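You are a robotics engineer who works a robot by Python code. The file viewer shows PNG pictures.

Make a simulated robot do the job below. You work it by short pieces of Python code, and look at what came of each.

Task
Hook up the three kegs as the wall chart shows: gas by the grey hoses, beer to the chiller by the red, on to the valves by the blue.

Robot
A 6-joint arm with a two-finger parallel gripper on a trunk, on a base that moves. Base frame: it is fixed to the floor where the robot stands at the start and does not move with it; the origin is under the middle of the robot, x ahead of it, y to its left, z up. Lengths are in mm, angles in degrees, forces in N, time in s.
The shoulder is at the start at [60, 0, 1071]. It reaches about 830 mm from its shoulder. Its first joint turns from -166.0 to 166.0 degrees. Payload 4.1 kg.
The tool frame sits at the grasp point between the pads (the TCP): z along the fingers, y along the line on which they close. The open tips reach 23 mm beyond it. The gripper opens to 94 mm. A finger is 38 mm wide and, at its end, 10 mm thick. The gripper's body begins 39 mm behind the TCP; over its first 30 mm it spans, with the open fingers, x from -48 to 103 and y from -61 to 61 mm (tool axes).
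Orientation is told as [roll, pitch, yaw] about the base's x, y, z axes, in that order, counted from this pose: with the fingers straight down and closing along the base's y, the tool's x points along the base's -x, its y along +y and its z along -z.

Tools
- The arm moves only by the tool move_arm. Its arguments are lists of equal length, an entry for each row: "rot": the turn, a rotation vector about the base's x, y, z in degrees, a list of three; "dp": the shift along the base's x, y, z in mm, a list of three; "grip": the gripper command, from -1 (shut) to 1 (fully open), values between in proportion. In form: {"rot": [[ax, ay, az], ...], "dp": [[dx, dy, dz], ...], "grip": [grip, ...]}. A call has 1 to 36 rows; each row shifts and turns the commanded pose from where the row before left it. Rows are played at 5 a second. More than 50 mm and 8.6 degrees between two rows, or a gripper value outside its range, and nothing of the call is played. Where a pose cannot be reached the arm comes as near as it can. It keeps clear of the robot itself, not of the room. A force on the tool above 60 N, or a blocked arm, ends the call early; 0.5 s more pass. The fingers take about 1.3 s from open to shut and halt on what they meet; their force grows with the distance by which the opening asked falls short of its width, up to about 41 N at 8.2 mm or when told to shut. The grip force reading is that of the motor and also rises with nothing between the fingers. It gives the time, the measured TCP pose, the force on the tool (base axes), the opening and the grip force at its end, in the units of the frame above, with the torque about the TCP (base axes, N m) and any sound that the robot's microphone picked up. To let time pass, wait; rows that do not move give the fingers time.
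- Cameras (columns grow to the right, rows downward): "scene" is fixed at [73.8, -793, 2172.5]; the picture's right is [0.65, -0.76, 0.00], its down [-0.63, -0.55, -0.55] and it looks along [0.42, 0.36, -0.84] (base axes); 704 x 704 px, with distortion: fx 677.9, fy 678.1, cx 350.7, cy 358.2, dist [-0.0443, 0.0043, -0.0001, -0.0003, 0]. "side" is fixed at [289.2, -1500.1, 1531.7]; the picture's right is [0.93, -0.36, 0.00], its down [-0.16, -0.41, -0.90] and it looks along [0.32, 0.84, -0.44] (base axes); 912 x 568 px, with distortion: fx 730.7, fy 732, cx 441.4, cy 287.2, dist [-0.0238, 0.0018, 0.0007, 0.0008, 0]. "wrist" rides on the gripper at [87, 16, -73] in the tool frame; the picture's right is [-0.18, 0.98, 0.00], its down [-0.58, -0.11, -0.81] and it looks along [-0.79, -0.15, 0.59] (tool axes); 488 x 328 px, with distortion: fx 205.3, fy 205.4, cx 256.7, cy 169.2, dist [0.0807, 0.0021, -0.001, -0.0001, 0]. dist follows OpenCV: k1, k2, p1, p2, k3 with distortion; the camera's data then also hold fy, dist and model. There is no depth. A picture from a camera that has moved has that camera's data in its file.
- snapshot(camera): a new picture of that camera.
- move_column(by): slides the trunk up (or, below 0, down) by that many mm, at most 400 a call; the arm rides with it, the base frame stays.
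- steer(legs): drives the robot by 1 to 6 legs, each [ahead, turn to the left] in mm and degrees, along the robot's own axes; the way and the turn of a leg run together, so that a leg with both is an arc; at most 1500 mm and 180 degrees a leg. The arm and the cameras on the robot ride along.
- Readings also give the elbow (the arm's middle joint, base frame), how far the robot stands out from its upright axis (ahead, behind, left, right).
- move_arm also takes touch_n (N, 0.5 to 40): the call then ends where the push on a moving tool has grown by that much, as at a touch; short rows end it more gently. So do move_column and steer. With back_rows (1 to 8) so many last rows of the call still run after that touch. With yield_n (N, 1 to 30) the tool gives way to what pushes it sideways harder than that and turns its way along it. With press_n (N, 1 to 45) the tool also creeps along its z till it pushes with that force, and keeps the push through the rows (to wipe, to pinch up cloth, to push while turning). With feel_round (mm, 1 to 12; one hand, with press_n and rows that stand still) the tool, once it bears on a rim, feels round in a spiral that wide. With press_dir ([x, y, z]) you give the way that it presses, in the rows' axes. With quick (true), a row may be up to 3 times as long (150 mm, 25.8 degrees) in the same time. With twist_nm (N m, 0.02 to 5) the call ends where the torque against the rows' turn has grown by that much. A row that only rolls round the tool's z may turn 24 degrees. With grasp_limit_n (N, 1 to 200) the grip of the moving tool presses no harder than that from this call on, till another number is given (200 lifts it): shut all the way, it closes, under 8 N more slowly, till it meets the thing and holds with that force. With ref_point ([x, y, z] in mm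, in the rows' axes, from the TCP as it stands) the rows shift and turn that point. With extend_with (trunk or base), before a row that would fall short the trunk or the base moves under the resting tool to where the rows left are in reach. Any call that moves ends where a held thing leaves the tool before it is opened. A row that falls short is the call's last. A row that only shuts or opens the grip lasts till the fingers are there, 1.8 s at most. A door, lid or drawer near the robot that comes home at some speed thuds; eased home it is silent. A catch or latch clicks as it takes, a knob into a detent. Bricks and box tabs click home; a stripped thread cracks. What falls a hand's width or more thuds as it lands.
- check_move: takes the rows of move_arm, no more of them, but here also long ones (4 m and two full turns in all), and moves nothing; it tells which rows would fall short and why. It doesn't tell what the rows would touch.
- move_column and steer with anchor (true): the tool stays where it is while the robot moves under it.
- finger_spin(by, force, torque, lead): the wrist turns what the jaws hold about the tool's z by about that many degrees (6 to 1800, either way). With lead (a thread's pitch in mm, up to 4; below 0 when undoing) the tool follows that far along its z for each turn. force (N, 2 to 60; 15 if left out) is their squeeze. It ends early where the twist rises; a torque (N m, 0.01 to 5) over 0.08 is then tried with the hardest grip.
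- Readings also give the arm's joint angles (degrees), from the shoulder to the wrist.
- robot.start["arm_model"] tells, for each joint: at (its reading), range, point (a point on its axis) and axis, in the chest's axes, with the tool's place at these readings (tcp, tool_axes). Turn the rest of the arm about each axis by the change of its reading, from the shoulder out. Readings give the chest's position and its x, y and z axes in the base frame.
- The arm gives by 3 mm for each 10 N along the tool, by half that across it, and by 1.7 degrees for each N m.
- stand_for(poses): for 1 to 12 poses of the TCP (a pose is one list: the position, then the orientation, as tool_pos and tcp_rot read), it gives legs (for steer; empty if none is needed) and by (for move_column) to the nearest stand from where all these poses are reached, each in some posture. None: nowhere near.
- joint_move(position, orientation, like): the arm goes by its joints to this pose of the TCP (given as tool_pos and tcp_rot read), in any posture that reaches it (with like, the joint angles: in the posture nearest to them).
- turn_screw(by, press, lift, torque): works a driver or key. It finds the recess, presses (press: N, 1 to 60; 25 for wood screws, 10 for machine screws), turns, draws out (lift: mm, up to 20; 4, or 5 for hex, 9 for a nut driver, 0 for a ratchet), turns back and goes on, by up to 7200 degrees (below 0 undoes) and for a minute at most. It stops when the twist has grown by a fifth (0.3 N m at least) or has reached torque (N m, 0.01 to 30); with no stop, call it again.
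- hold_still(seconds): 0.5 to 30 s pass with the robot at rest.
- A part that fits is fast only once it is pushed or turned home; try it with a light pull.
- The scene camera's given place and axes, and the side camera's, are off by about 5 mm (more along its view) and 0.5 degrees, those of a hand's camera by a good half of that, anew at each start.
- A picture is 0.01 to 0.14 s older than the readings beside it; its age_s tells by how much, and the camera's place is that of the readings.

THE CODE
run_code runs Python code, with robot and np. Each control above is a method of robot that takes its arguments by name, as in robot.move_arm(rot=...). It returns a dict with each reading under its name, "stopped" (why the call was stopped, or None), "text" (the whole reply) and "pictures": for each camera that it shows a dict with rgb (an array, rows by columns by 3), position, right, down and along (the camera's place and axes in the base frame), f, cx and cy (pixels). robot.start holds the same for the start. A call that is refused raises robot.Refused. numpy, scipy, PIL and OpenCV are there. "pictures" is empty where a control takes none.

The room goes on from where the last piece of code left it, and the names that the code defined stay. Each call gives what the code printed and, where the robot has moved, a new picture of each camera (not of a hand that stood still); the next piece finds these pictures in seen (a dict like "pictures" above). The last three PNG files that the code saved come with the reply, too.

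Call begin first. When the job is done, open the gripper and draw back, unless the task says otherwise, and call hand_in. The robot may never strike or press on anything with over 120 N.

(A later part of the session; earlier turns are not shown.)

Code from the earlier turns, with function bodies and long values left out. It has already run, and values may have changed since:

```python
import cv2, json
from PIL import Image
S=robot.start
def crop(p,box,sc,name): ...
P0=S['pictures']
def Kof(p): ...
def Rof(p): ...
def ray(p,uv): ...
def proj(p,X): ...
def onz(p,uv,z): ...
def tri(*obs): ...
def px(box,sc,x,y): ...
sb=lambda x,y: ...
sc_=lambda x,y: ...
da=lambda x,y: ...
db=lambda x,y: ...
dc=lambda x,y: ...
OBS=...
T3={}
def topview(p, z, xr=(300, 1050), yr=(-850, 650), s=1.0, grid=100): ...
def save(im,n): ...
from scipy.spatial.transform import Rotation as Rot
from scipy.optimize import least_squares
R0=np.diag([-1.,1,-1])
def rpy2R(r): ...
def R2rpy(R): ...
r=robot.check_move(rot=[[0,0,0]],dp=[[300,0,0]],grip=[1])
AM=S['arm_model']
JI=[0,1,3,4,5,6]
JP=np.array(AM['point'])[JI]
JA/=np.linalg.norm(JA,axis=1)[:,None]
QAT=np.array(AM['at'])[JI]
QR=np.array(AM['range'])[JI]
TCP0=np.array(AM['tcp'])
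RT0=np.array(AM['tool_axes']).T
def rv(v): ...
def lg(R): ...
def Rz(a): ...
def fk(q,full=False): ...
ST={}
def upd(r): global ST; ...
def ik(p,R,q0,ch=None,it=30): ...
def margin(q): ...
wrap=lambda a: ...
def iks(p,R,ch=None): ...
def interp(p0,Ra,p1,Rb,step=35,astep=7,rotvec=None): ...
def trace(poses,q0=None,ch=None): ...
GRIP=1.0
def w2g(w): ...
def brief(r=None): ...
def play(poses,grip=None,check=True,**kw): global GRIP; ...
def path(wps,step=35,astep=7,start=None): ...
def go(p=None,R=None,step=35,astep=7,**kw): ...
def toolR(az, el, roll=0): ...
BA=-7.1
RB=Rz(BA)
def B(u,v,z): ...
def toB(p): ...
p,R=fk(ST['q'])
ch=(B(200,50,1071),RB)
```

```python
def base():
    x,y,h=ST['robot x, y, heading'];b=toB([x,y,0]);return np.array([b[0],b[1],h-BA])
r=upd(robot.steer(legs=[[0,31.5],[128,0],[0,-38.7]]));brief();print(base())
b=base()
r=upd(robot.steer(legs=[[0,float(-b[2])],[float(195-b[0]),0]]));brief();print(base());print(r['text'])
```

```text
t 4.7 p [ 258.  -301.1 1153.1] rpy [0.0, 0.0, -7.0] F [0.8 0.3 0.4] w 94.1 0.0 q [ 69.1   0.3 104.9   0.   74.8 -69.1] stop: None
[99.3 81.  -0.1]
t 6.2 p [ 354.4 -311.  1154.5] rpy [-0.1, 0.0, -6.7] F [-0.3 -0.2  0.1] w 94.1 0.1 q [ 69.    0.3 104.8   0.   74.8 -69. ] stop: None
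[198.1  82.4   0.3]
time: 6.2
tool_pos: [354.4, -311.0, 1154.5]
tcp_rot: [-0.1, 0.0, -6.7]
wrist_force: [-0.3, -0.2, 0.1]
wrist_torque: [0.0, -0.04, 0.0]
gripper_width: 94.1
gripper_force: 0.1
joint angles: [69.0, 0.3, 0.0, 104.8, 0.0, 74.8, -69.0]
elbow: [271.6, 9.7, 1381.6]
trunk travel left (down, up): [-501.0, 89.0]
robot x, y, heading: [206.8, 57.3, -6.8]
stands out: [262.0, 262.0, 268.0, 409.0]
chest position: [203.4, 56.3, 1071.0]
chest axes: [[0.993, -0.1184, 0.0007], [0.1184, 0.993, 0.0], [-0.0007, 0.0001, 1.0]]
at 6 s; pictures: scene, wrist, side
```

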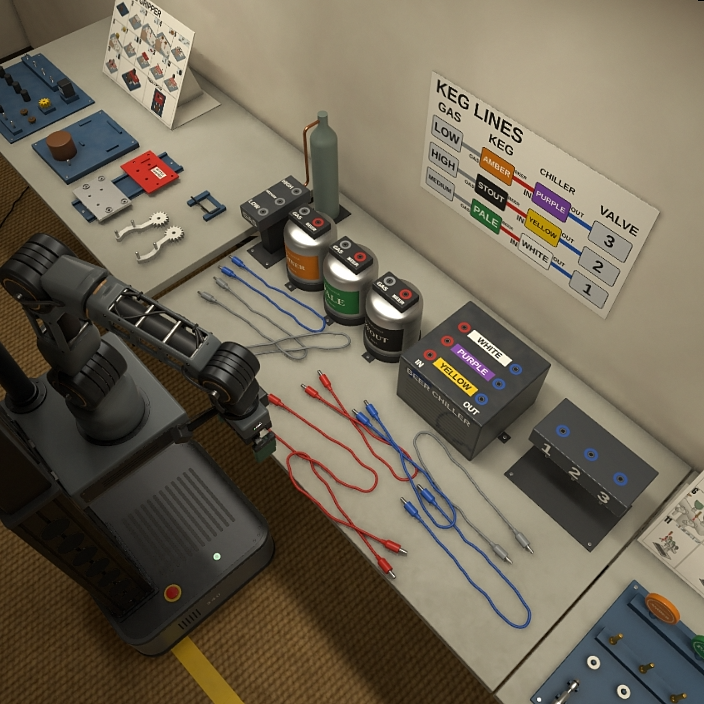

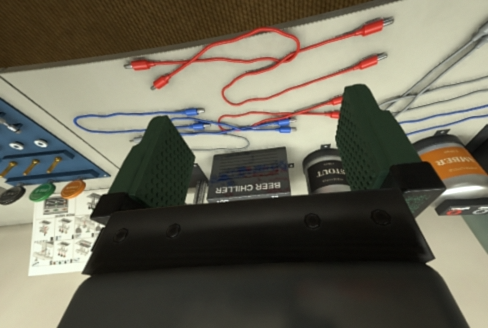

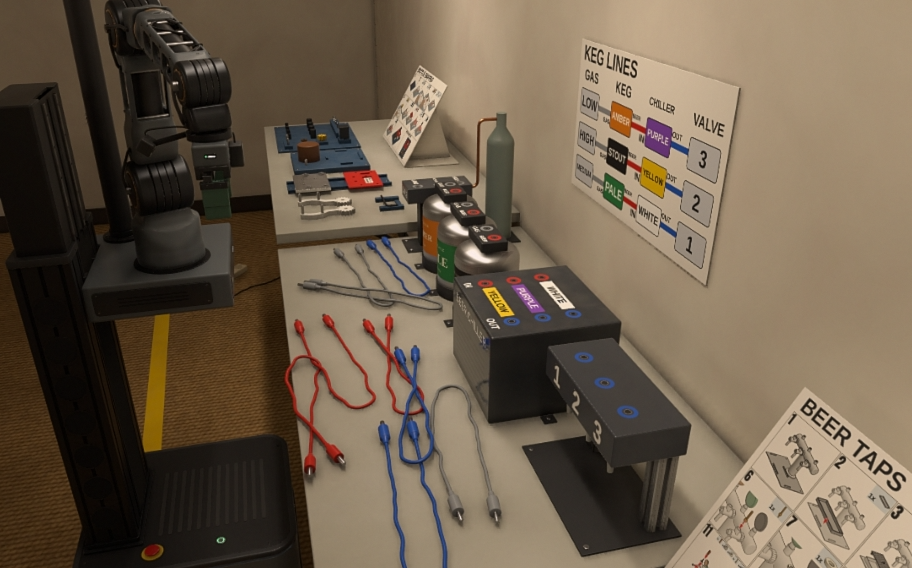

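```python
VIEWS=[]
def snap(cam='wrist'):
    r=robot.snapshot(camera=cam);p=r['pictures'][cam];p=dict(p);p['tp']=ST['p'].copy();p['tR']=ST['R'].copy();p['cam']=cam;return p
def TR(az,el,roll=0): return toolR(az+BA,el,roll)
def settle(n=2): return play([(ST['p'],ST['R'])]*n,check=False)
go(B(600,-100,1100),TR(0,90,180));brief()
for (pos,R) in [((810,-120,1035),TR(0,90,180)),((830,30,1035),TR(0,85,180)),((830,170,1035),TR(0,85,180)),((800,270,1020),TR(10,85,180))]:
    go(B(*pos),R);brief();VIEWS.append(snap())
def mont(ims,cols=2,sc=1.0):
    ims=[i['rgb'] if isinstance(i,dict) else i for i in ims]
    h=max(i.shape[0] for i in ims);w=max(i.shape[1] for i in ims);rows=-(-len(ims)//cols)
    M=np.zeros((rows*h,cols*w,3),'u1')
    for k,i in enumerate(ims): M[k//cols*h:k//cols*h+i.shape[0],k%cols*w:k%cols*w+i.shape[1]]=i
    return cv2.resize(M,None,fx=sc,fy=sc,interpolation=cv2.INTER_CUBIC) if sc!=1 else M
save(mont(VIEWS,2,1.6),'a.png')
for v in VIEWS: print(v['tR'].T@(v['position']-v['tp']),np.round(Rof(v)@v['tR'],4).tolist(),v['age_s'])
```

```text
t 8.2 p [ 583.5 -173.3 1099.6] rpy [0.2, 0.0, -7.2] F [ 0.2 -0.8 -0.1] w 94.1 0.0 q [ 28.    5.8 107.9   0.1  66.4 -27.5] stop: None
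t 10.0 p [ 788.4 -219.9 1034.3] rpy [0.2, 0.0, -7.4] F [ 0.5 -0.4  0. ] w 94.1 0.0 q [ 20.5  47.6  56.    0.2  76.5 -19.9] stop: None
t 11.4 p [ 827.5  -73.1 1035.5] rpy [-0.4, -5.2, -6.9] F [-0.4 -0.4 -1. ] w 94.1 0.2 q [ 5.4 40.6 68.   0.1 66.2 -5.2] stop: None
t 12.8 p [ 845.5   65.7 1034.1] rpy [-0.1, -4.8, -7.2] F [ 0.4 -0.7  0.5] w 94.1 0.1 q [-8.7 41.7 66.  -1.  67.6  9.3] stop: None
t 14.0 p [ 827.5  169.4 1019.8] rpy [-0.2, -5.1, 2.9] F [-0.3  0.1  0.4] w 94.1 0.0 q [-19.2  41.2  69.7  -1.1  64.1   9.9] stop: None
[ 86.   15.9 -70.8] [[-0.1837, 0.9831, -0.0005], [-0.5796, -0.1087, -0.8076], [-0.7938, -0.1481, 0.5898]] 0.112
[ 87.   16.2 -71.8] [[-0.1862, 0.9825, 0.0003], [-0.5824, -0.1102, -0.8054], [-0.7913, -0.1503, 0.5927]] 0.117
[ 87.6  15.2 -73.2] [[-0.1835, 0.983, -0.0003], [-0.5819, -0.1089, -0.8059], [-0.7923, -0.1478, 0.5919]] 0.122
[ 88.8  14.9 -71.9] [[-0.1832, 0.983, -0.001], [-0.582, -0.1093, -0.8059], [-0.7923, -0.1471, 0.5922]] 0.093
at 14 s; pictures: scene, wrist, side, a.png
```

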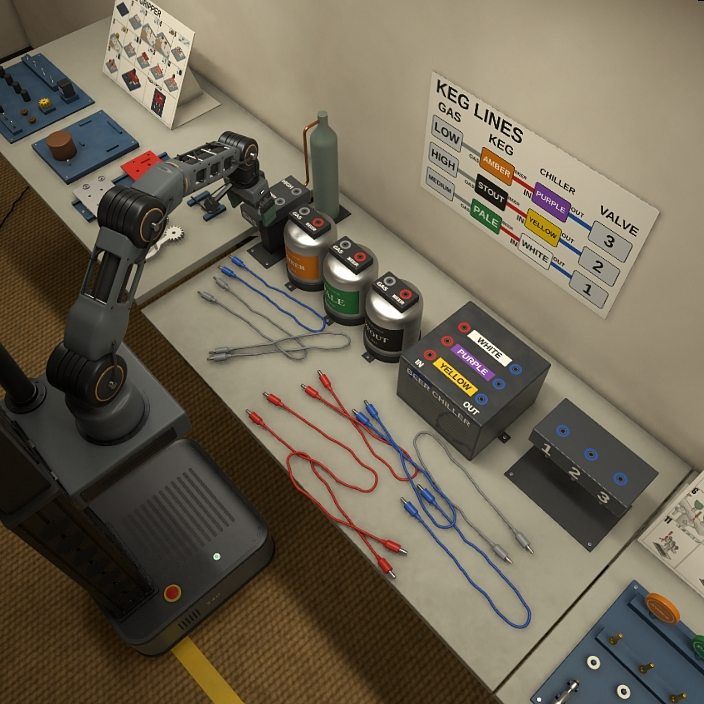

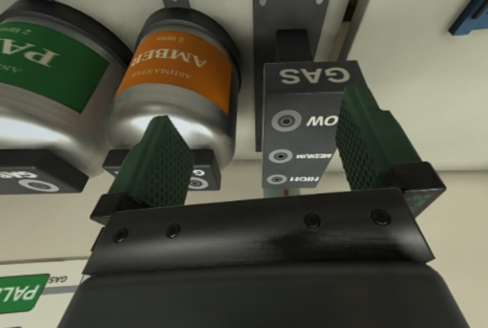

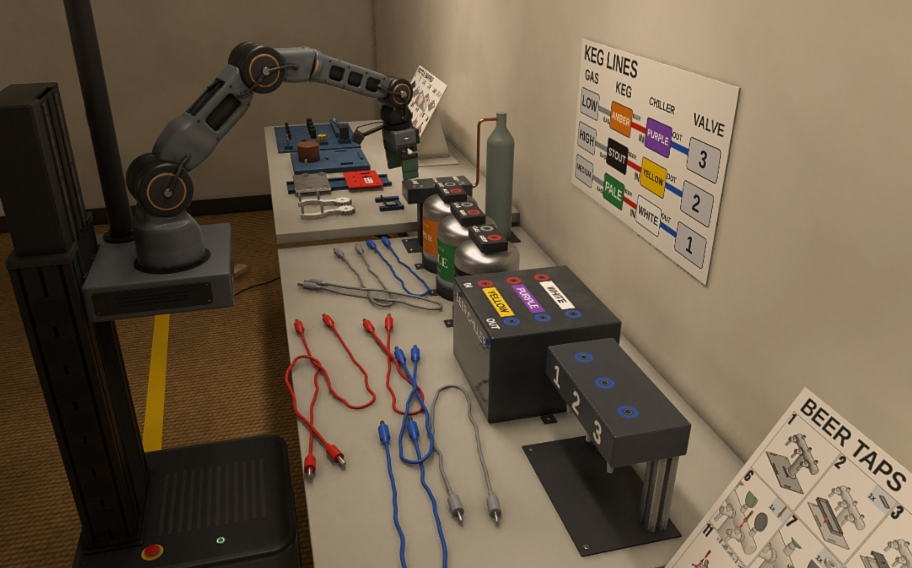

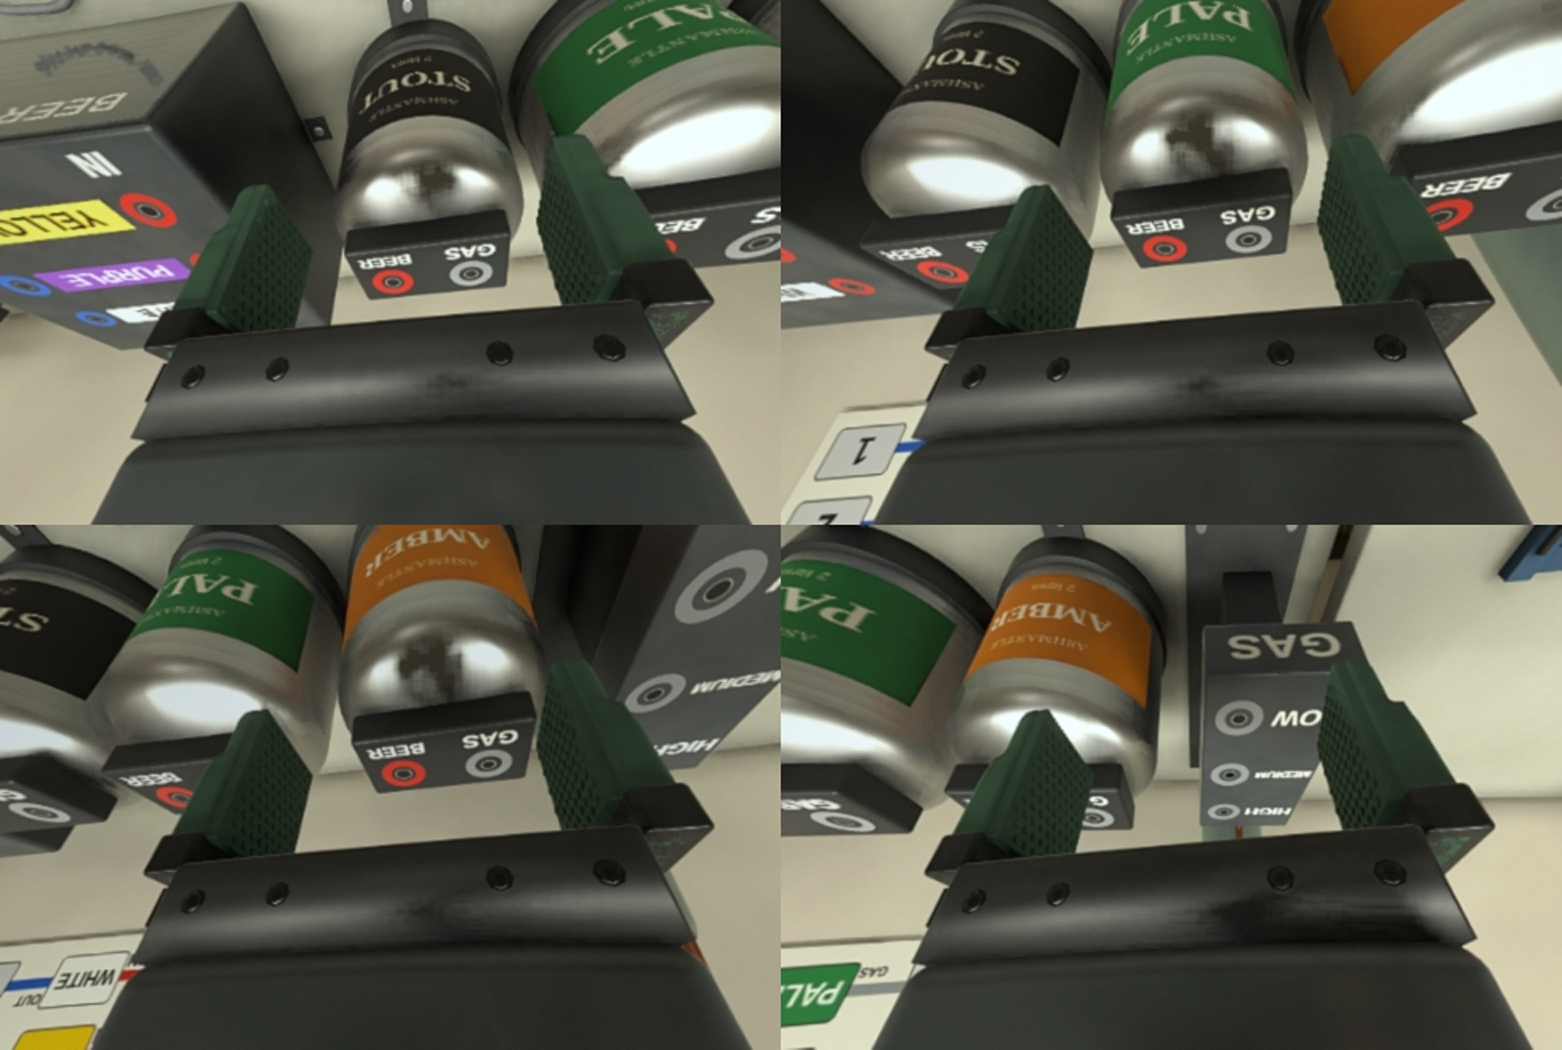

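```python
def rest(s=0.6): return upd(robot.hold_still(seconds=s))
def snap(cam='wrist',wait=0.6):
    if wait: rest(wait)
    r=robot.snapshot(camera=cam);p=r['pictures'][cam];p=dict(p);p['tp']=ST['p'].copy();p['tR']=ST['R'].copy();p['cam']=cam;return p
VIEWS=[]
plan=[((860,285,1000),TR(10,85,180)),((860,285,1030),TR(-20,75,180)),((870,180,1030),TR(0,75,180)),((870,200,1035),TR(-55,75,180)),((880,140,1035),TR(50,80,180)),
((885,30,1030),TR(0,65,180)),((880,40,1035),TR(-70,80,180)),((890,0,1035),TR(75,85,180)),((870,30,1030),TR(0,95,180)),((870,-120,1030),TR(-10,70,180)),((860,-110,1035),TR(-65,85,180))]
for pos,R in plan:
    Q,E=trace(path([(B(*pos),R)]));print(pos,E.max().round(1),Q[-1])
    if E.max()>1 or margin(Q[-1]).min()<5: continue
    if pos[0]==870 and pos[1]==180: go(B(850,240,1040))
    go(B(*pos),R);VIEWS.append(snap())
save(mont(VIEWS,3,1.0),'a.png')
for v in VIEWS: print(v['tR'].T@(v['position']-v['tp']),np.round(Rof(v)@v['tR'],4).tolist(),v['age_s'])
```

```text
(860, 285, 1000) 0.0 [-18.6  58.1  42.8  -0.8  74.2   9. ]
(860, 285, 1030) 0.0 [-21.1  51.3  51.1 -10.8  66.6  44.8]
(870, 180, 1030) 0.0 [-9.5 44.4 63.2 -3.  57.6 11.1]
(870, 200, 1035) 0.0 [-14.6  52.6  47.9 -14.6  74.7  73.1]
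(880, 140, 1035) 0.0 [ -3.   51.6  49.1   7.6  72.5 -48.6]
(885, 30, 1030) 0.0 [ 5.6 40.6 71.6  3.3 42.9 -7.3]
(880, 40, 1035) 0.0 [ 1.5 54.4 44.2 -9.5 78.  70.5]
(890, 0, 1035) 0.0 [  9.   68.1  18.2   5.   93.1 -83.4]
(870, 30, 1030) 0.0 [ 5.  62.3 30.1 -0.4 92.6 -4.7]
(870, -120, 1030) 0.0 [ 19.3  47.   59.6   3.8  53.7 -10.8]
(860, -110, 1035) 0.0 [16.9 58.1 36.9 -3.8 81.6 48.9]
[ 87.6  16.7 -72.4] [[-0.1838, 0.983, 0.0021], [-0.5818, -0.1071, -0.8062], [-0.7922, -0.1493, 0.5916]] 0.114
[ 88.8  16.7 -72.1] [[-0.1818, 0.9833, -0.0007], [-0.5833, -0.1084, -0.8051], [-0.7917, -0.146, 0.5933]] 0.104
[ 88.8  16.4 -73.2] [[-0.1822, 0.9833, -0.0014], [-0.5814, -0.109, -0.8063], [-0.7928, -0.1461, 0.5916]] 0.113
[ 88.   14.8 -73.4] [[-0.186, 0.9826, 0.0006], [-0.5831, -0.1099, -0.8049], [-0.7908, -0.15, 0.5934]] 0.121
[ 88.5  17.3 -72.9] [[-0.1832, 0.983, -0.0022], [-0.5807, -0.11, -0.8066], [-0.7932, -0.1465, 0.591]] 0.102
[ 88.4  16.  -73.1] [[-0.1835, 0.9831, 0.0015], [-0.5833, -0.1076, -0.805], [-0.7912, -0.1486, 0.5932]] 0.11
[ 87.2  14.8 -71.3] [[-0.186, 0.9826, -0.0001], [-0.5822, -0.1104, -0.8056], [-0.7915, -0.1497, 0.5926]] 0.121
[ 89.6  17.  -72.1] [[-0.1831, 0.9831, 0.0002], [-0.58, -0.1079, -0.8075], [-0.7938, -0.1479, 0.5899]] 0.09
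[ 87.9  16.9 -72.9] [[-0.1845, 0.9829, 0.002], [-0.5812, -0.1075, -0.8067], [-0.7926, -0.15, 0.5909]] 0.117
[ 87.5  15.8 -71.7] [[-0.1833, 0.983, 0.0003], [-0.5814, -0.108, -0.8065], [-0.7928, -0.1481, 0.5912]] 0.091
[ 89.   15.4 -70.6] [[-0.1845, 0.9829, -0.0003], [-0.5791, -0.1089, -0.808], [-0.7941, -0.1488, 0.5893]] 0.101
at 46 s; pictures: scene, wrist, side, a.png
```

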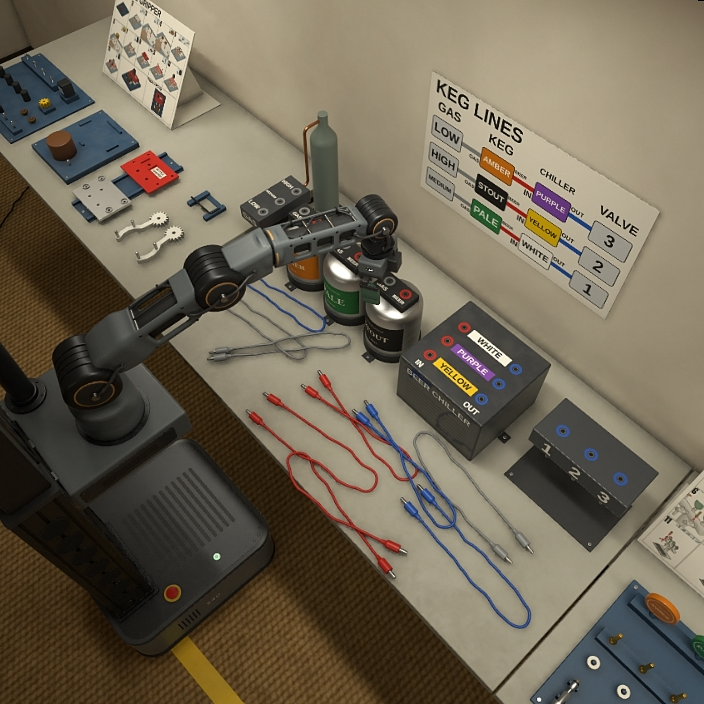

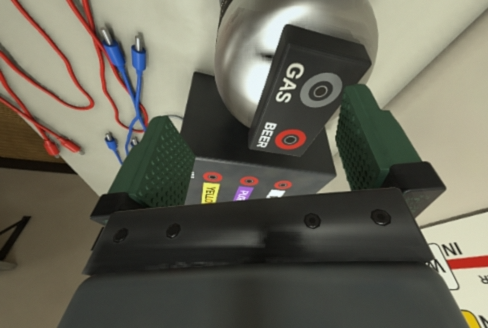

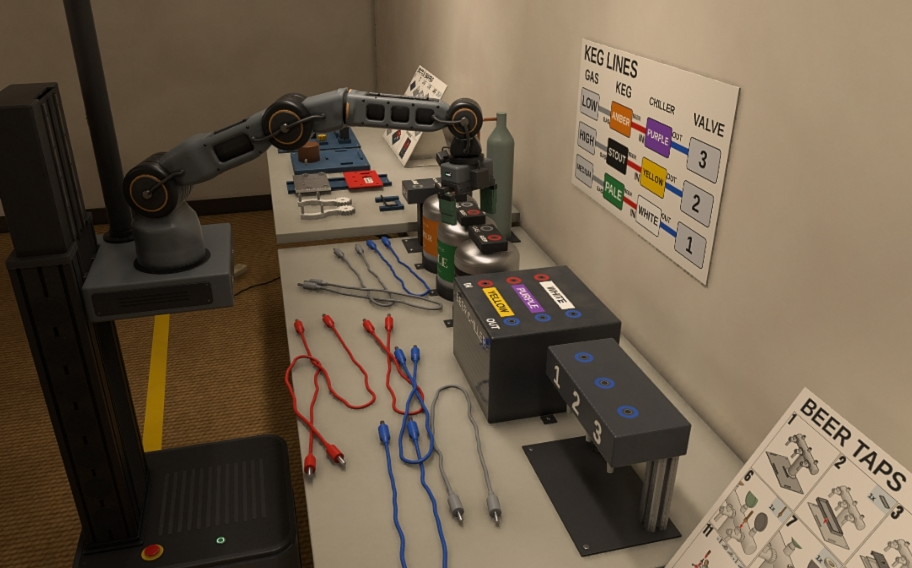

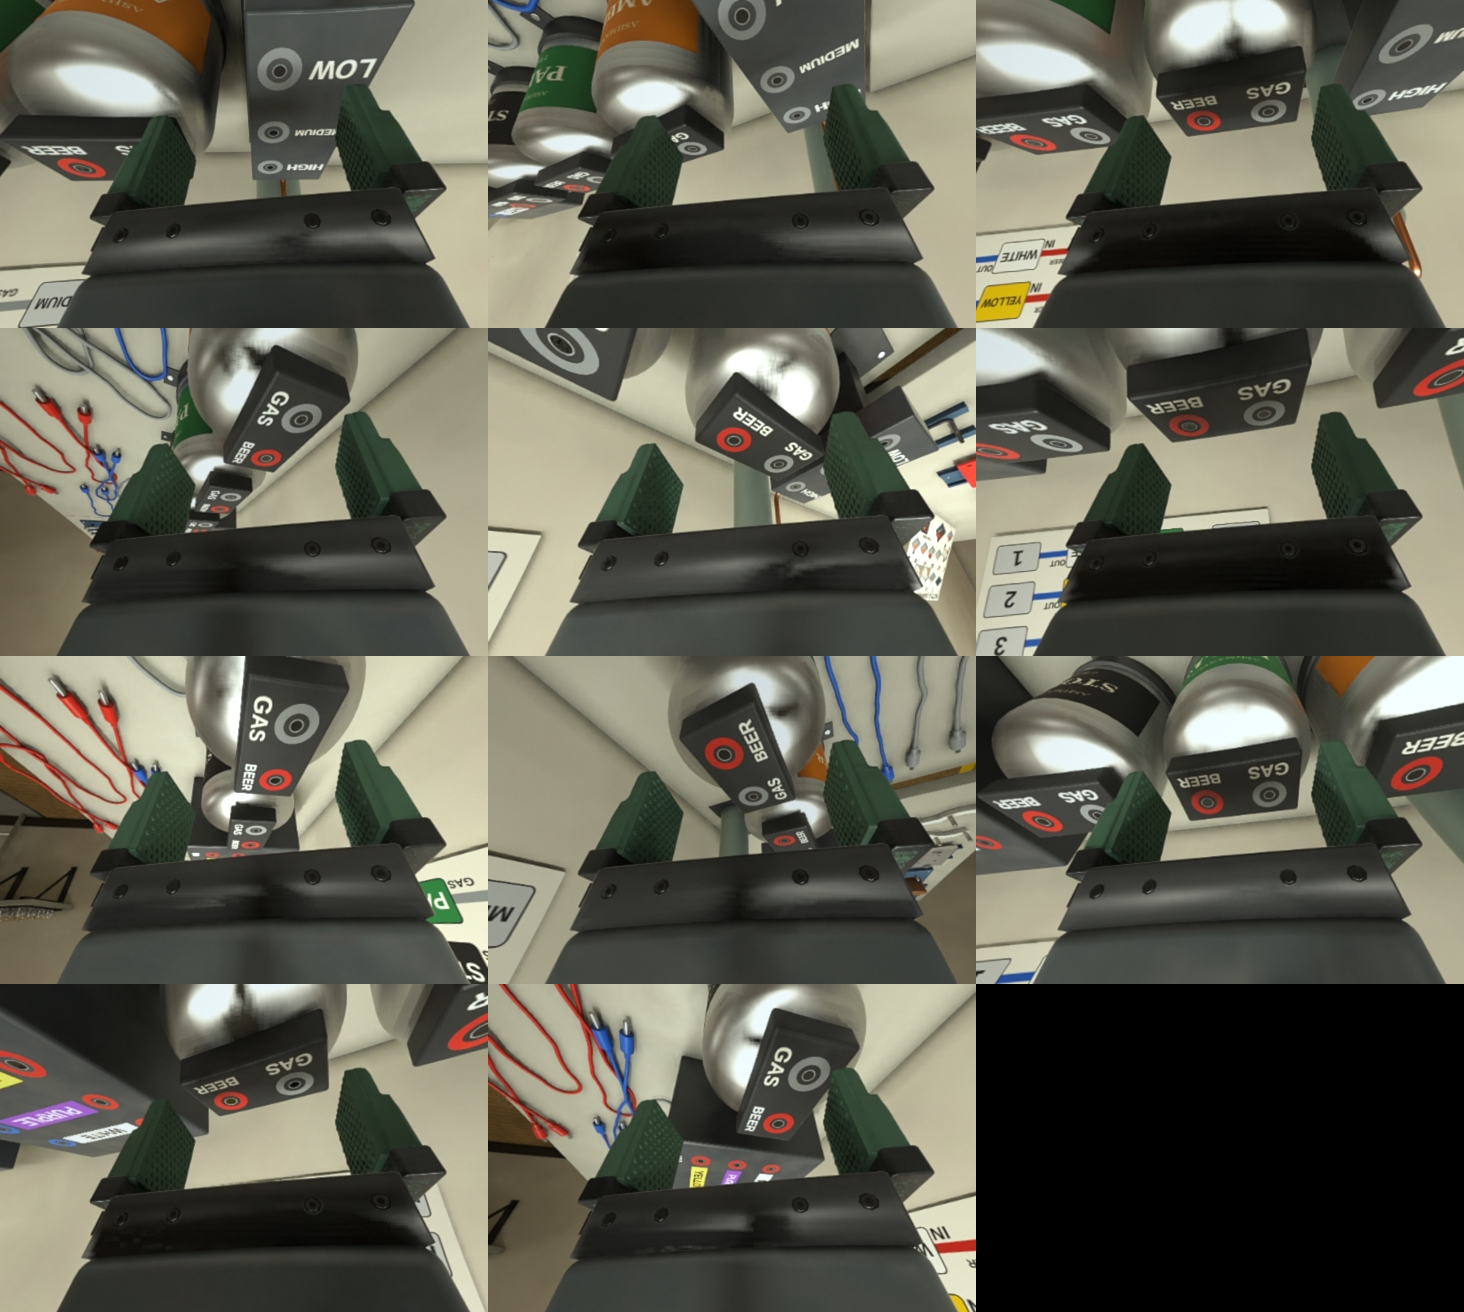

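```python
def projf(p,W):
    c=(W-p['position'])@Rof(p).T
    z=np.where(c[...,2]>1,c[...,2],np.nan)
    x=c[...,0]/z;y=c[...,1]/z;r2=x*x+y*y;k1,k2,p1,p2,k3=p['dist'];f=1+k1*r2+k2*r2**2
    u=p['f']*(x*f+2*p1*x*y+p2*(r2+2*x*x))+p['cx'];v=p['fy']*(y*f+p1*(r2+2*y*y)+2*p2*x*y)+p['cy']
    return np.nan_to_num(np.stack([u,v],-1),nan=-100)
def rect(p,c,eu,er,h,w,s):
    # plane patch round c; image up=eu, right=er; half sizes h,w mm; s px/mm
    a=(np.arange(int(2*h*s)+1)/s-h);b=(np.arange(int(2*w*s)+1)/s-w)
    W=np.array(c)-a[:,None,None]*np.array(eu)+b[None,:,None]*np.array(er)
    uv=np.clip(projf(p,W),-1000,3000).astype('f4')
    return cv2.remap(p['rgb'],uv[...,0],uv[...,1],cv2.INTER_CUBIC)
EU=B(1,0,0);EV=B(0,1,0);EZ=np.array([0,0,1.])
SOCK={k:T3[k].copy() for k in ['LOW','HIGH','Ag','Ab','Pg','Pb','Sg','Sb','Yi','Ui','Wi','Yo','Uo','Wo','V1','V2','V3']}
SOCK['MED']=(SOCK['LOW']+SOCK['HIGH'])/2
ims=[]
for i,v in enumerate(VIEWS):
    for k,X in SOCK.items():
        uv=projf(v,X)
        if 15<uv[0]<473 and 10<uv[1]<200 and np.linalg.norm(X-v['position'])<260:
            im=rect(v,X,EU,-EV,25,25,3).copy();cv2.putText(im,'%d %s'%(i,k),(2,12),0,0.45,(255,255,0),1);cv2.drawMarker(im,(75,75),(0,255,0),0,8);ims.append(im)
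save(mont(ims,9),'a.png')
```

```text
at 46 s; pictures: a.png
```

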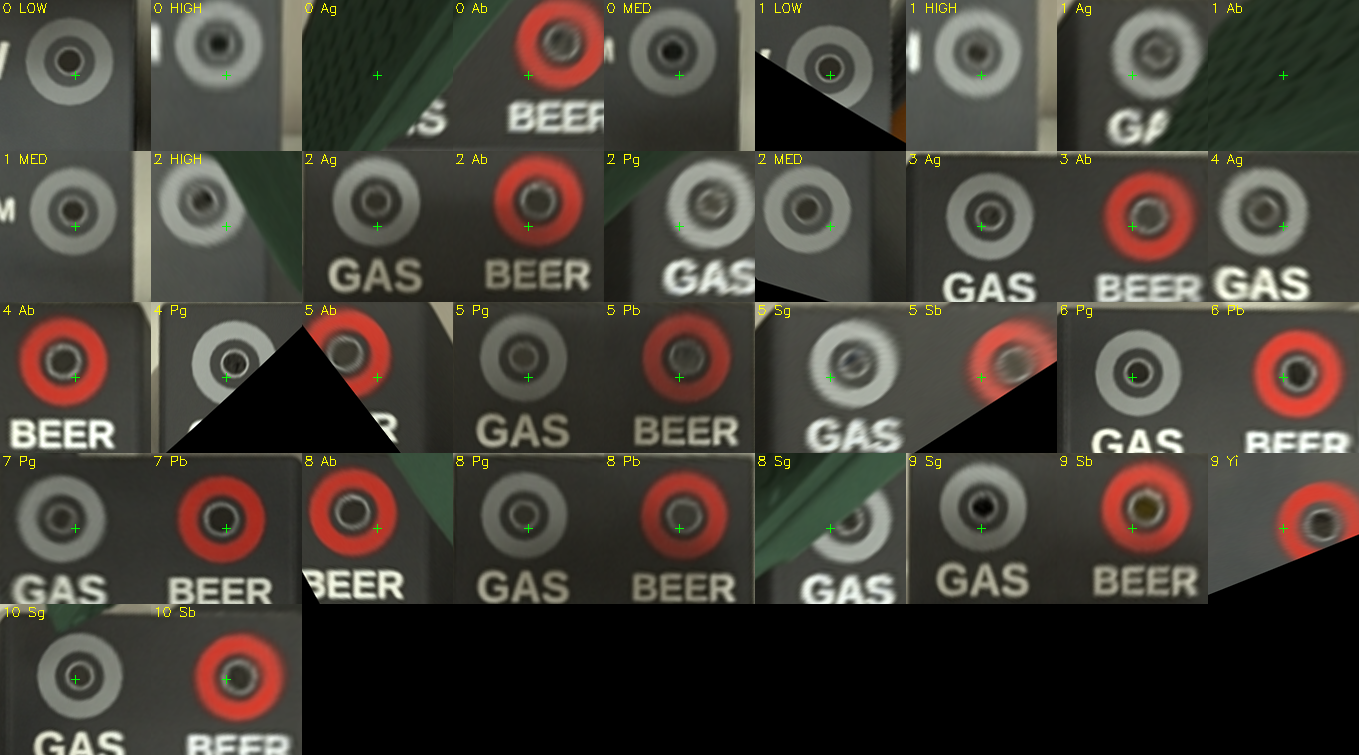

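```python
from scipy.ndimage import map_coordinates, gaussian_filter
def ringfit(v,X,kind,search=14,s=4):
    H=16+search
    im=rect(v,X,EU,-EV,H,H,s).astype('f4')
    g=im.mean(2) if kind=='g' else (im[...,0] if kind=='r' else im[...,2])
    yy,xx=np.mgrid[-16*s:16*s+1,-16*s:16*s+1];rr=np.hypot(xx,yy)/s
    t=gaussian_filter(((rr<14.2)&(rr>7.7)).astype('f4'),2)
    m=cv2.matchTemplate(g,t,cv2.TM_CCOEFF_NORMED);j=np.unravel_index(m.argmax(),m.shape)
    c=np.array(j,float)+16*s;sc=m.max()
    gs=gaussian_filter(g,1.5);th=np.radians(np.arange(0,360,6));D=np.stack([np.sin(th),np.cos(th)],1)
    for it in range(2):
        A=[];b=[]
        for idx,(r0,sg) in enumerate([(14.2,-1),(7.7,1)]):
            rs=np.arange(r0-2,r0+2,0.05)*s
            pr=map_coordinates(gs,(c[None,None]+D[:,None]*rs[None,:,None]).transpose(2,0,1),order=3,mode='nearest')
            d=np.maximum(np.gradient(pr,axis=1)*sg,0);d=np.maximum(d-0.5*d.max(1,keepdims=True),0)+1e-9
            re=(d*rs).sum(1)/d.sum(1)
            A.append(np.c_[D,np.eye(2)[idx][None].repeat(len(D),0)]);b.append(re)
        A=np.vstack(A);b=np.concatenate(b)
        x=least_squares(lambda x:A@x-b,[0,0,14.2*s,7.7*s],loss='soft_l1',f_scale=0.7).x;c=c+x[:2]
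    res=np.median(np.abs(A@x-b))/s
    Xn=X+EU*(H-c[0]/s)-EV*(c[1]/s-H)
    return Xn,sc,res,x[2:]/s
KIND=lambda k:'g' if k in('LOW','MED','HIGH') or k[1]=='g' else ('r' if k[1] in'bi' else 'b')
good={0:['LOW','HIGH','MED','Ab'],1:['HIGH','MED','Ag'],2:['Ag','Ab','Pg','MED'],3:['Ag','Ab'],4:['Ag','Ab'],5:['Pg','Pb','Sg'],6:['Pg','Pb'],7:['Pg','Pb'],8:['Ab','Pg','Pb'],9:['Sg','Sb'],10:['Sg','Sb']}
OB=[]
for i,ks in good.items():
    for k in ks:
        Xn,sc,res,rad=ringfit(VIEWS[i],SOCK[k]+[0,0,4],KIND(k));OB.append((i,k,projf(VIEWS[i],Xn)));print(i,k,toB(Xn),round(sc,2),round(res,2),rad)
CP_NOM=np.mean([v['tR'].T@(v['position']-v['tp']) for v in VIEWS],0)
u_,_,vt=np.linalg.svd(np.mean([Rof(v)@v['tR'] for v in VIEWS],0));CR_NOM=u_@vt
print(CP_NOM)
def corr(v,x,src='cam'):
    w=dict(v)
    if src=='cam': Rc=Rof(v);pc=np.array(v['position'])
    else: Rc=CR_NOM@v['tR'].T;pc=v['tp']+v['tR']@CP_NOM
    Rt=Rc.T@CR_NOM
    w['position']=pc+Rt@x[:3];Rc=rv(x[3:6])@Rc;w['right'],w['down'],w['along']=Rc;return w
names=sorted({k for _,k,_ in OB})
for src in('cam','tool'):
    def f(x):
        cs=[corr(v,x,src) for v in VIEWS]
        return np.concatenate([projf(cs[i],x[6+3*names.index(k):9+3*names.index(k)])-uv for i,k,uv in OB]+[x[:3]/10,x[3:6]/1.5])
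    so=least_squares(f,np.r_[np.zeros(6),np.concatenate([SOCK[k] for k in names])])
    print(src,np.round(so.x[:6],2).tolist(),'rms',np.sqrt(np.mean(so.fun[:-6]**2)))
    for j,k in enumerate(names): print('  ',k,toB(so.x[6+3*j:9+3*j]))
```

```text
0 LOW [845.1 298.6 945.7] 0.82 0.02 [14.   8.2]
0 HIGH [958.4 298.  946.3] 0.95 0.1 [14.1  8. ]
0 MED [901.9 298.4 946. ] 0.91 0.06 [14.   8.1]
0 Ab [908.2 146.2 976.4] 0.96 0.09 [14.2  8.1]
1 HIGH [955.8 298.4 946.3] 0.96 0.08 [13.9  8. ]
1 MED [899.5 298.5 946. ] 0.93 0.04 [13.9  8.1]
1 Ag [905.6 201.1 976.6] 0.94 0.12 [14.1  8.1]
2 Ag [906.7 203.8 976.6] 0.86 0.05 [14.   8.1]
2 Ab [906.7 149.8 976.4] 0.87 0.08 [14.1  8.1]
2 Pg [905.6  47.  976.9] 0.95 0.12 [14.   8.1]
2 MED [900.2 301.1 946. ] 0.95 0.04 [14.   8.1]
3 Ag [904.2 204.5 976.6] 0.93 0.04 [13.9  8. ]
3 Ab [903.9 151.2 976.4] 0.95 0.1 [14.   8.1]
4 Ag [905.4 205.7 976.6] 0.96 0.07 [13.9  8. ]
4 Ab [905.4 152.5 976.4] 0.96 0.05 [14.   7.9]
5 Pg [903.9  53.2 976.9] 0.89 0.03 [13.8  8. ]
5 Pb [903.8  -0.1 976.8] 0.92 0.05 [13.9  8. ]
5 Sg [ 901.9 -100.3  977.6] 0.94 0.08 [13.7  7.9]
6 Pg [903.7  52.9 976.9] 0.92 0.03 [13.8  8. ]
6 Pb [903.4  -0.  976.8] 0.96 0.07 [13.9  7.9]
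7 Pg [905.   51.9 976.9] 0.96 0.06 [13.9  8. ]
7 Pb [904.8  -1.3 976.8] 0.97 0.03 [13.9  7.9]
8 Ab [905.7 156.1 976.4] 0.96 0.04 [14.  8.]
8 Pg [904.6  53.1 976.9] 0.9 0.04 [13.8  8. ]
8 Pb [904.5  -0.2 976.8] 0.87 0.05 [13.9  7.9]
9 Sg [904.7 -99.7 977.6] 0.84 0.05 [13.9  8. ]
9 Sb [ 904.9 -153.1  977.4] 0.91 0.13 [14.  8.]
10 Sg [902.7 -98.5 977.6] 0.91 0.03 [13.7  7.9]
10 Sb [ 902.6 -151.3  977.4] 0.96 0.1 [13.9  7.9]
[ 88.3  16.2 -72.3]
cam [-2.04, 0.52, 1.2, 0.23, -0.03, -0.03] rms 0.5545042439402095
   Ab [904.2 152.8 979.6]
   Ag [904.3 204.6 979.4]
   HIGH [955.2 298.7 949.1]
   LOW [978.9 324.3 747.4]
   MED [899.5 298.9 949.3]
   Pb [904.4   0.7 978.2]
   Pg [903.8  52.9 979.3]
   Sb [ 902.6 -150.3  980.5]
   Sg [903.8 -99.2 979.1]
tool [-5.22, -0.48, -2.21, -0.67, -0.15, 0.07] rms 0.6669457989132913
   Ab [905.6 152.4 980.8]
   Ag [905.9 203.7 980.5]
   HIGH [952.3 297.9 952.8]
   LOW [ 10666.5   2248.  -14342.9]
   MED [899.7 297.7 951.5]
   Pb [905.    1.1 980.9]
   Pg [904.8  52.7 981.3]
   Sb [ 903.8 -151.4  982.2]
   Sg [ 905.4 -100.2  980.7]
at 46 s; pictures: none, as the robot has not moved
```

```python
CX=np.array([-2.0,0.5,1.2,0.23,-0.03,-0.03])
for k,(u,v_,z) in dict(Ab=(904.2,152.7,979.3),Ag=(904.2,204.7,979.3),HIGH=(954.7,298.7,949.3),MED=(899.7,298.8,949.3),LOW=(844.7,298.9,949.3),Pb=(904,0.8,979.3),Pg=(904,52.8,979.3),Sb=(903.6,-151,979.3),Sg=(903.7,-99,979.3)).items(): SOCK[k]=B(u,v_,z)
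go(B(700,0,1060),TR(0,90,180))
go(B(600,100,960),TR(152,50))
go(B(560,110,880),TR(152,30));v1=corr(snap(),CX);brief()
def tv(v,c,h,w,s,grid=20):
    # top view in bench frame round c=(u,v,z): up=+u, left=+v
    im=rect(v,B(*c),EU,-EV,h,w,s).copy()
    if grid:
        ov=im.copy()
        for g in np.arange(np.ceil((c[0]-h)/grid)*grid,c[0]+h,grid):
            r=int(round((c[0]+h-g)*s));cv2.line(ov,(0,r),(im.shape[1],r),(255,255,0),1)
            for I in(im,ov):cv2.putText(I,'%d'%g,(2,r-2),0,0.42,(255,0,255),1)
        for g in np.arange(np.ceil((c[1]-w)/grid)*grid,c[1]+w,grid):
            r=int(round((c[1]+w-g)*s));cv2.line(ov,(r,0),(r,im.shape[0]),(255,255,0),1)
            for I in(im,ov):cv2.putText(I,'%d'%g,(r+2,12),0,0.42,(255,0,255),1)
        im=cv2.addWeighted(im,0.7,ov,0.3,0)
    return im
save(tv(v1,(560,120,788),80,80,5),'a.png')
```

```text
t 51.7 p [569.2  39.7 879.6] rpy [0.4, 59.8, -35.0] F [-0.2  0.3 -0.3] w 94.1 0.0 q [  6.2  48.  105.1  19.3  85.    9.8] stop: None
at 52 s; pictures: scene, wrist, side, a.png
```

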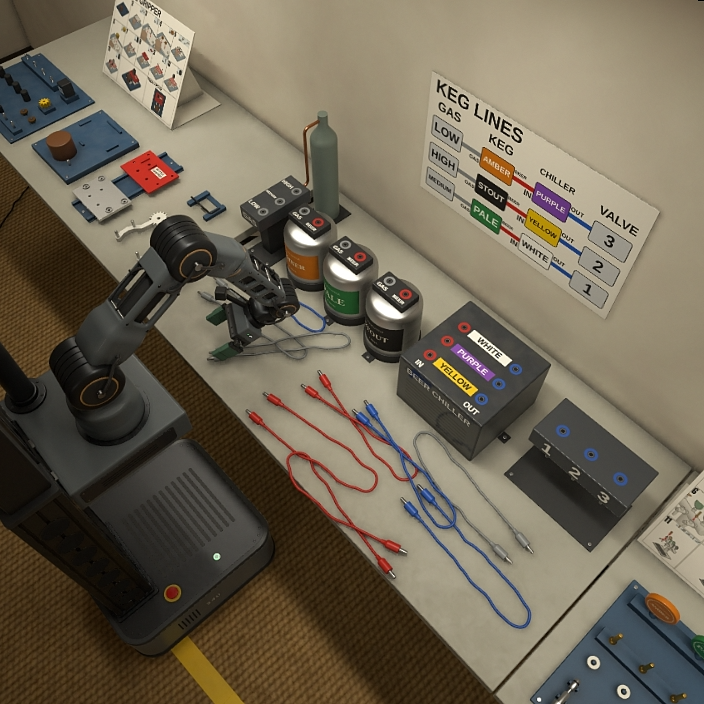

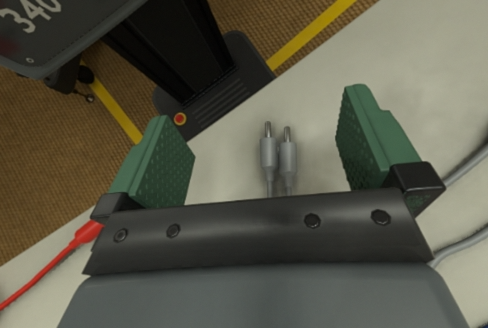

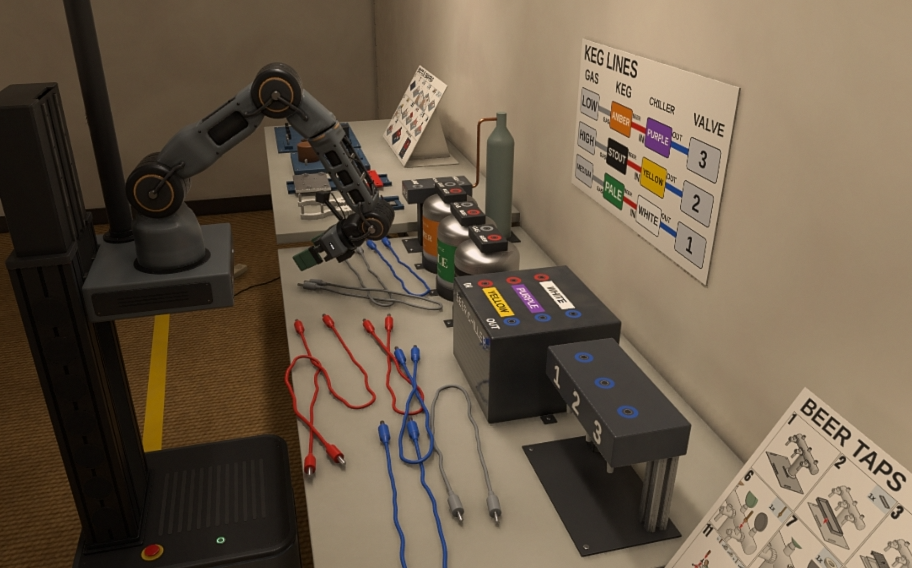

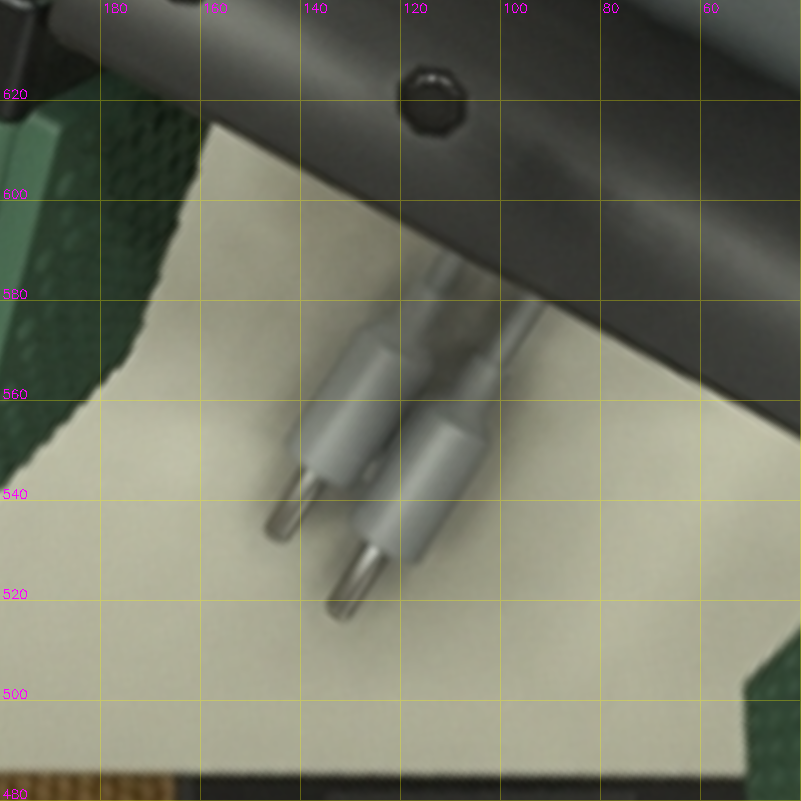

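```python
def tpose(v):
    Rt=Rof(v).T@CR_NOM;return np.array(v['position'])-Rt@CP_NOM,Rt
go(B(530,190,830),TR(152,28),grip=w2g(28));rest();brief()
r=go(ST['p']-[0,0,35],step=2,touch_n=3);brief();print(r['text'])
v=snap();brief();print(tpose(v)[0],R2rpy(tpose(v)[1]))
go(ST['p']+[0,0,30]);v2=snap();brief()
```

```text
t 53.5 p [549.9 123.  831.1] rpy [0.0, 62.3, -35.0] F [0.1 1.  0. ] w 28.1 0.0 q [ -4.7  54.6 107.3  29.4  77.7   9.9] stop: None
STOP stopped in row 14: the force on the tool changed by as much as was asked; the commanded pose now lies on the row's line, as far along as the tool got
t 56.8 p [550.4 123.2 807.3] rpy [0.0, 62.3, -35.0] F [ 0.7 -0.4  0.8] w 28.1 0.3 q [ -4.7  58.5 105.3  29.6  76.1   9. ] stop: stopped in row 14: the force on the tool changed by as much as was asked; the commanded pose now lies on the row's line, as far along as the tool got
time: 56.8
tool_pos: [550.4, 123.2, 807.3]
tcp_rot: [0.0, 62.3, -35.0]
wrist_force: [0.7, -0.4, 0.8]
wrist_torque: [0.03, 0.0, -0.02]
gripper_width: 28.1
gripper_force: 0.3
joint angles: [-4.7, 58.5, 0.0, 105.3, 29.6, 76.1, 9.0]
elbow: [551.4, 37.7, 1202.2]
joints allow a turn about the tool's z of: [160.0, -180.0]
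trunk travel left (down, up): [-501.0, 89.0]
robot x, y, heading: [206.6, 57.3, -6.8]
stands out: [534.0, 262.0, 268.0, 268.0]
chest position: [204.9, 56.4, 1070.8]
chest axes: [[0.993, -0.1184, 0.0], [0.1184, 0.993, -0.0001], [0.0, 0.0001, 1.0]]
stopped in row 14: the force on the tool changed by as much as was asked; the commanded pose now lies on the row's line, as far along as the tool got
t 57.4 p [550.3 123.2 807.3] rpy [0.0, 62.3, -35.0] F [ 0.7 -1.1 -0.6] w 28.1 0.0 q [ -4.7  58.5 105.3  29.6  76.1   9. ] stop: None
[549.6 122.2 804.7] [ -0.1  62.2 -35.2]
t 58.6 p [550.4 123.3 838. ] rpy [0.0, 62.1, -35.0] F [ 0.1 -0.2  0.6] w 28.1 0.1 q [ -4.7  53.5 107.9  29.4  78.1  10.2] stop: None
at 59 s; pictures: scene, wrist, side
```

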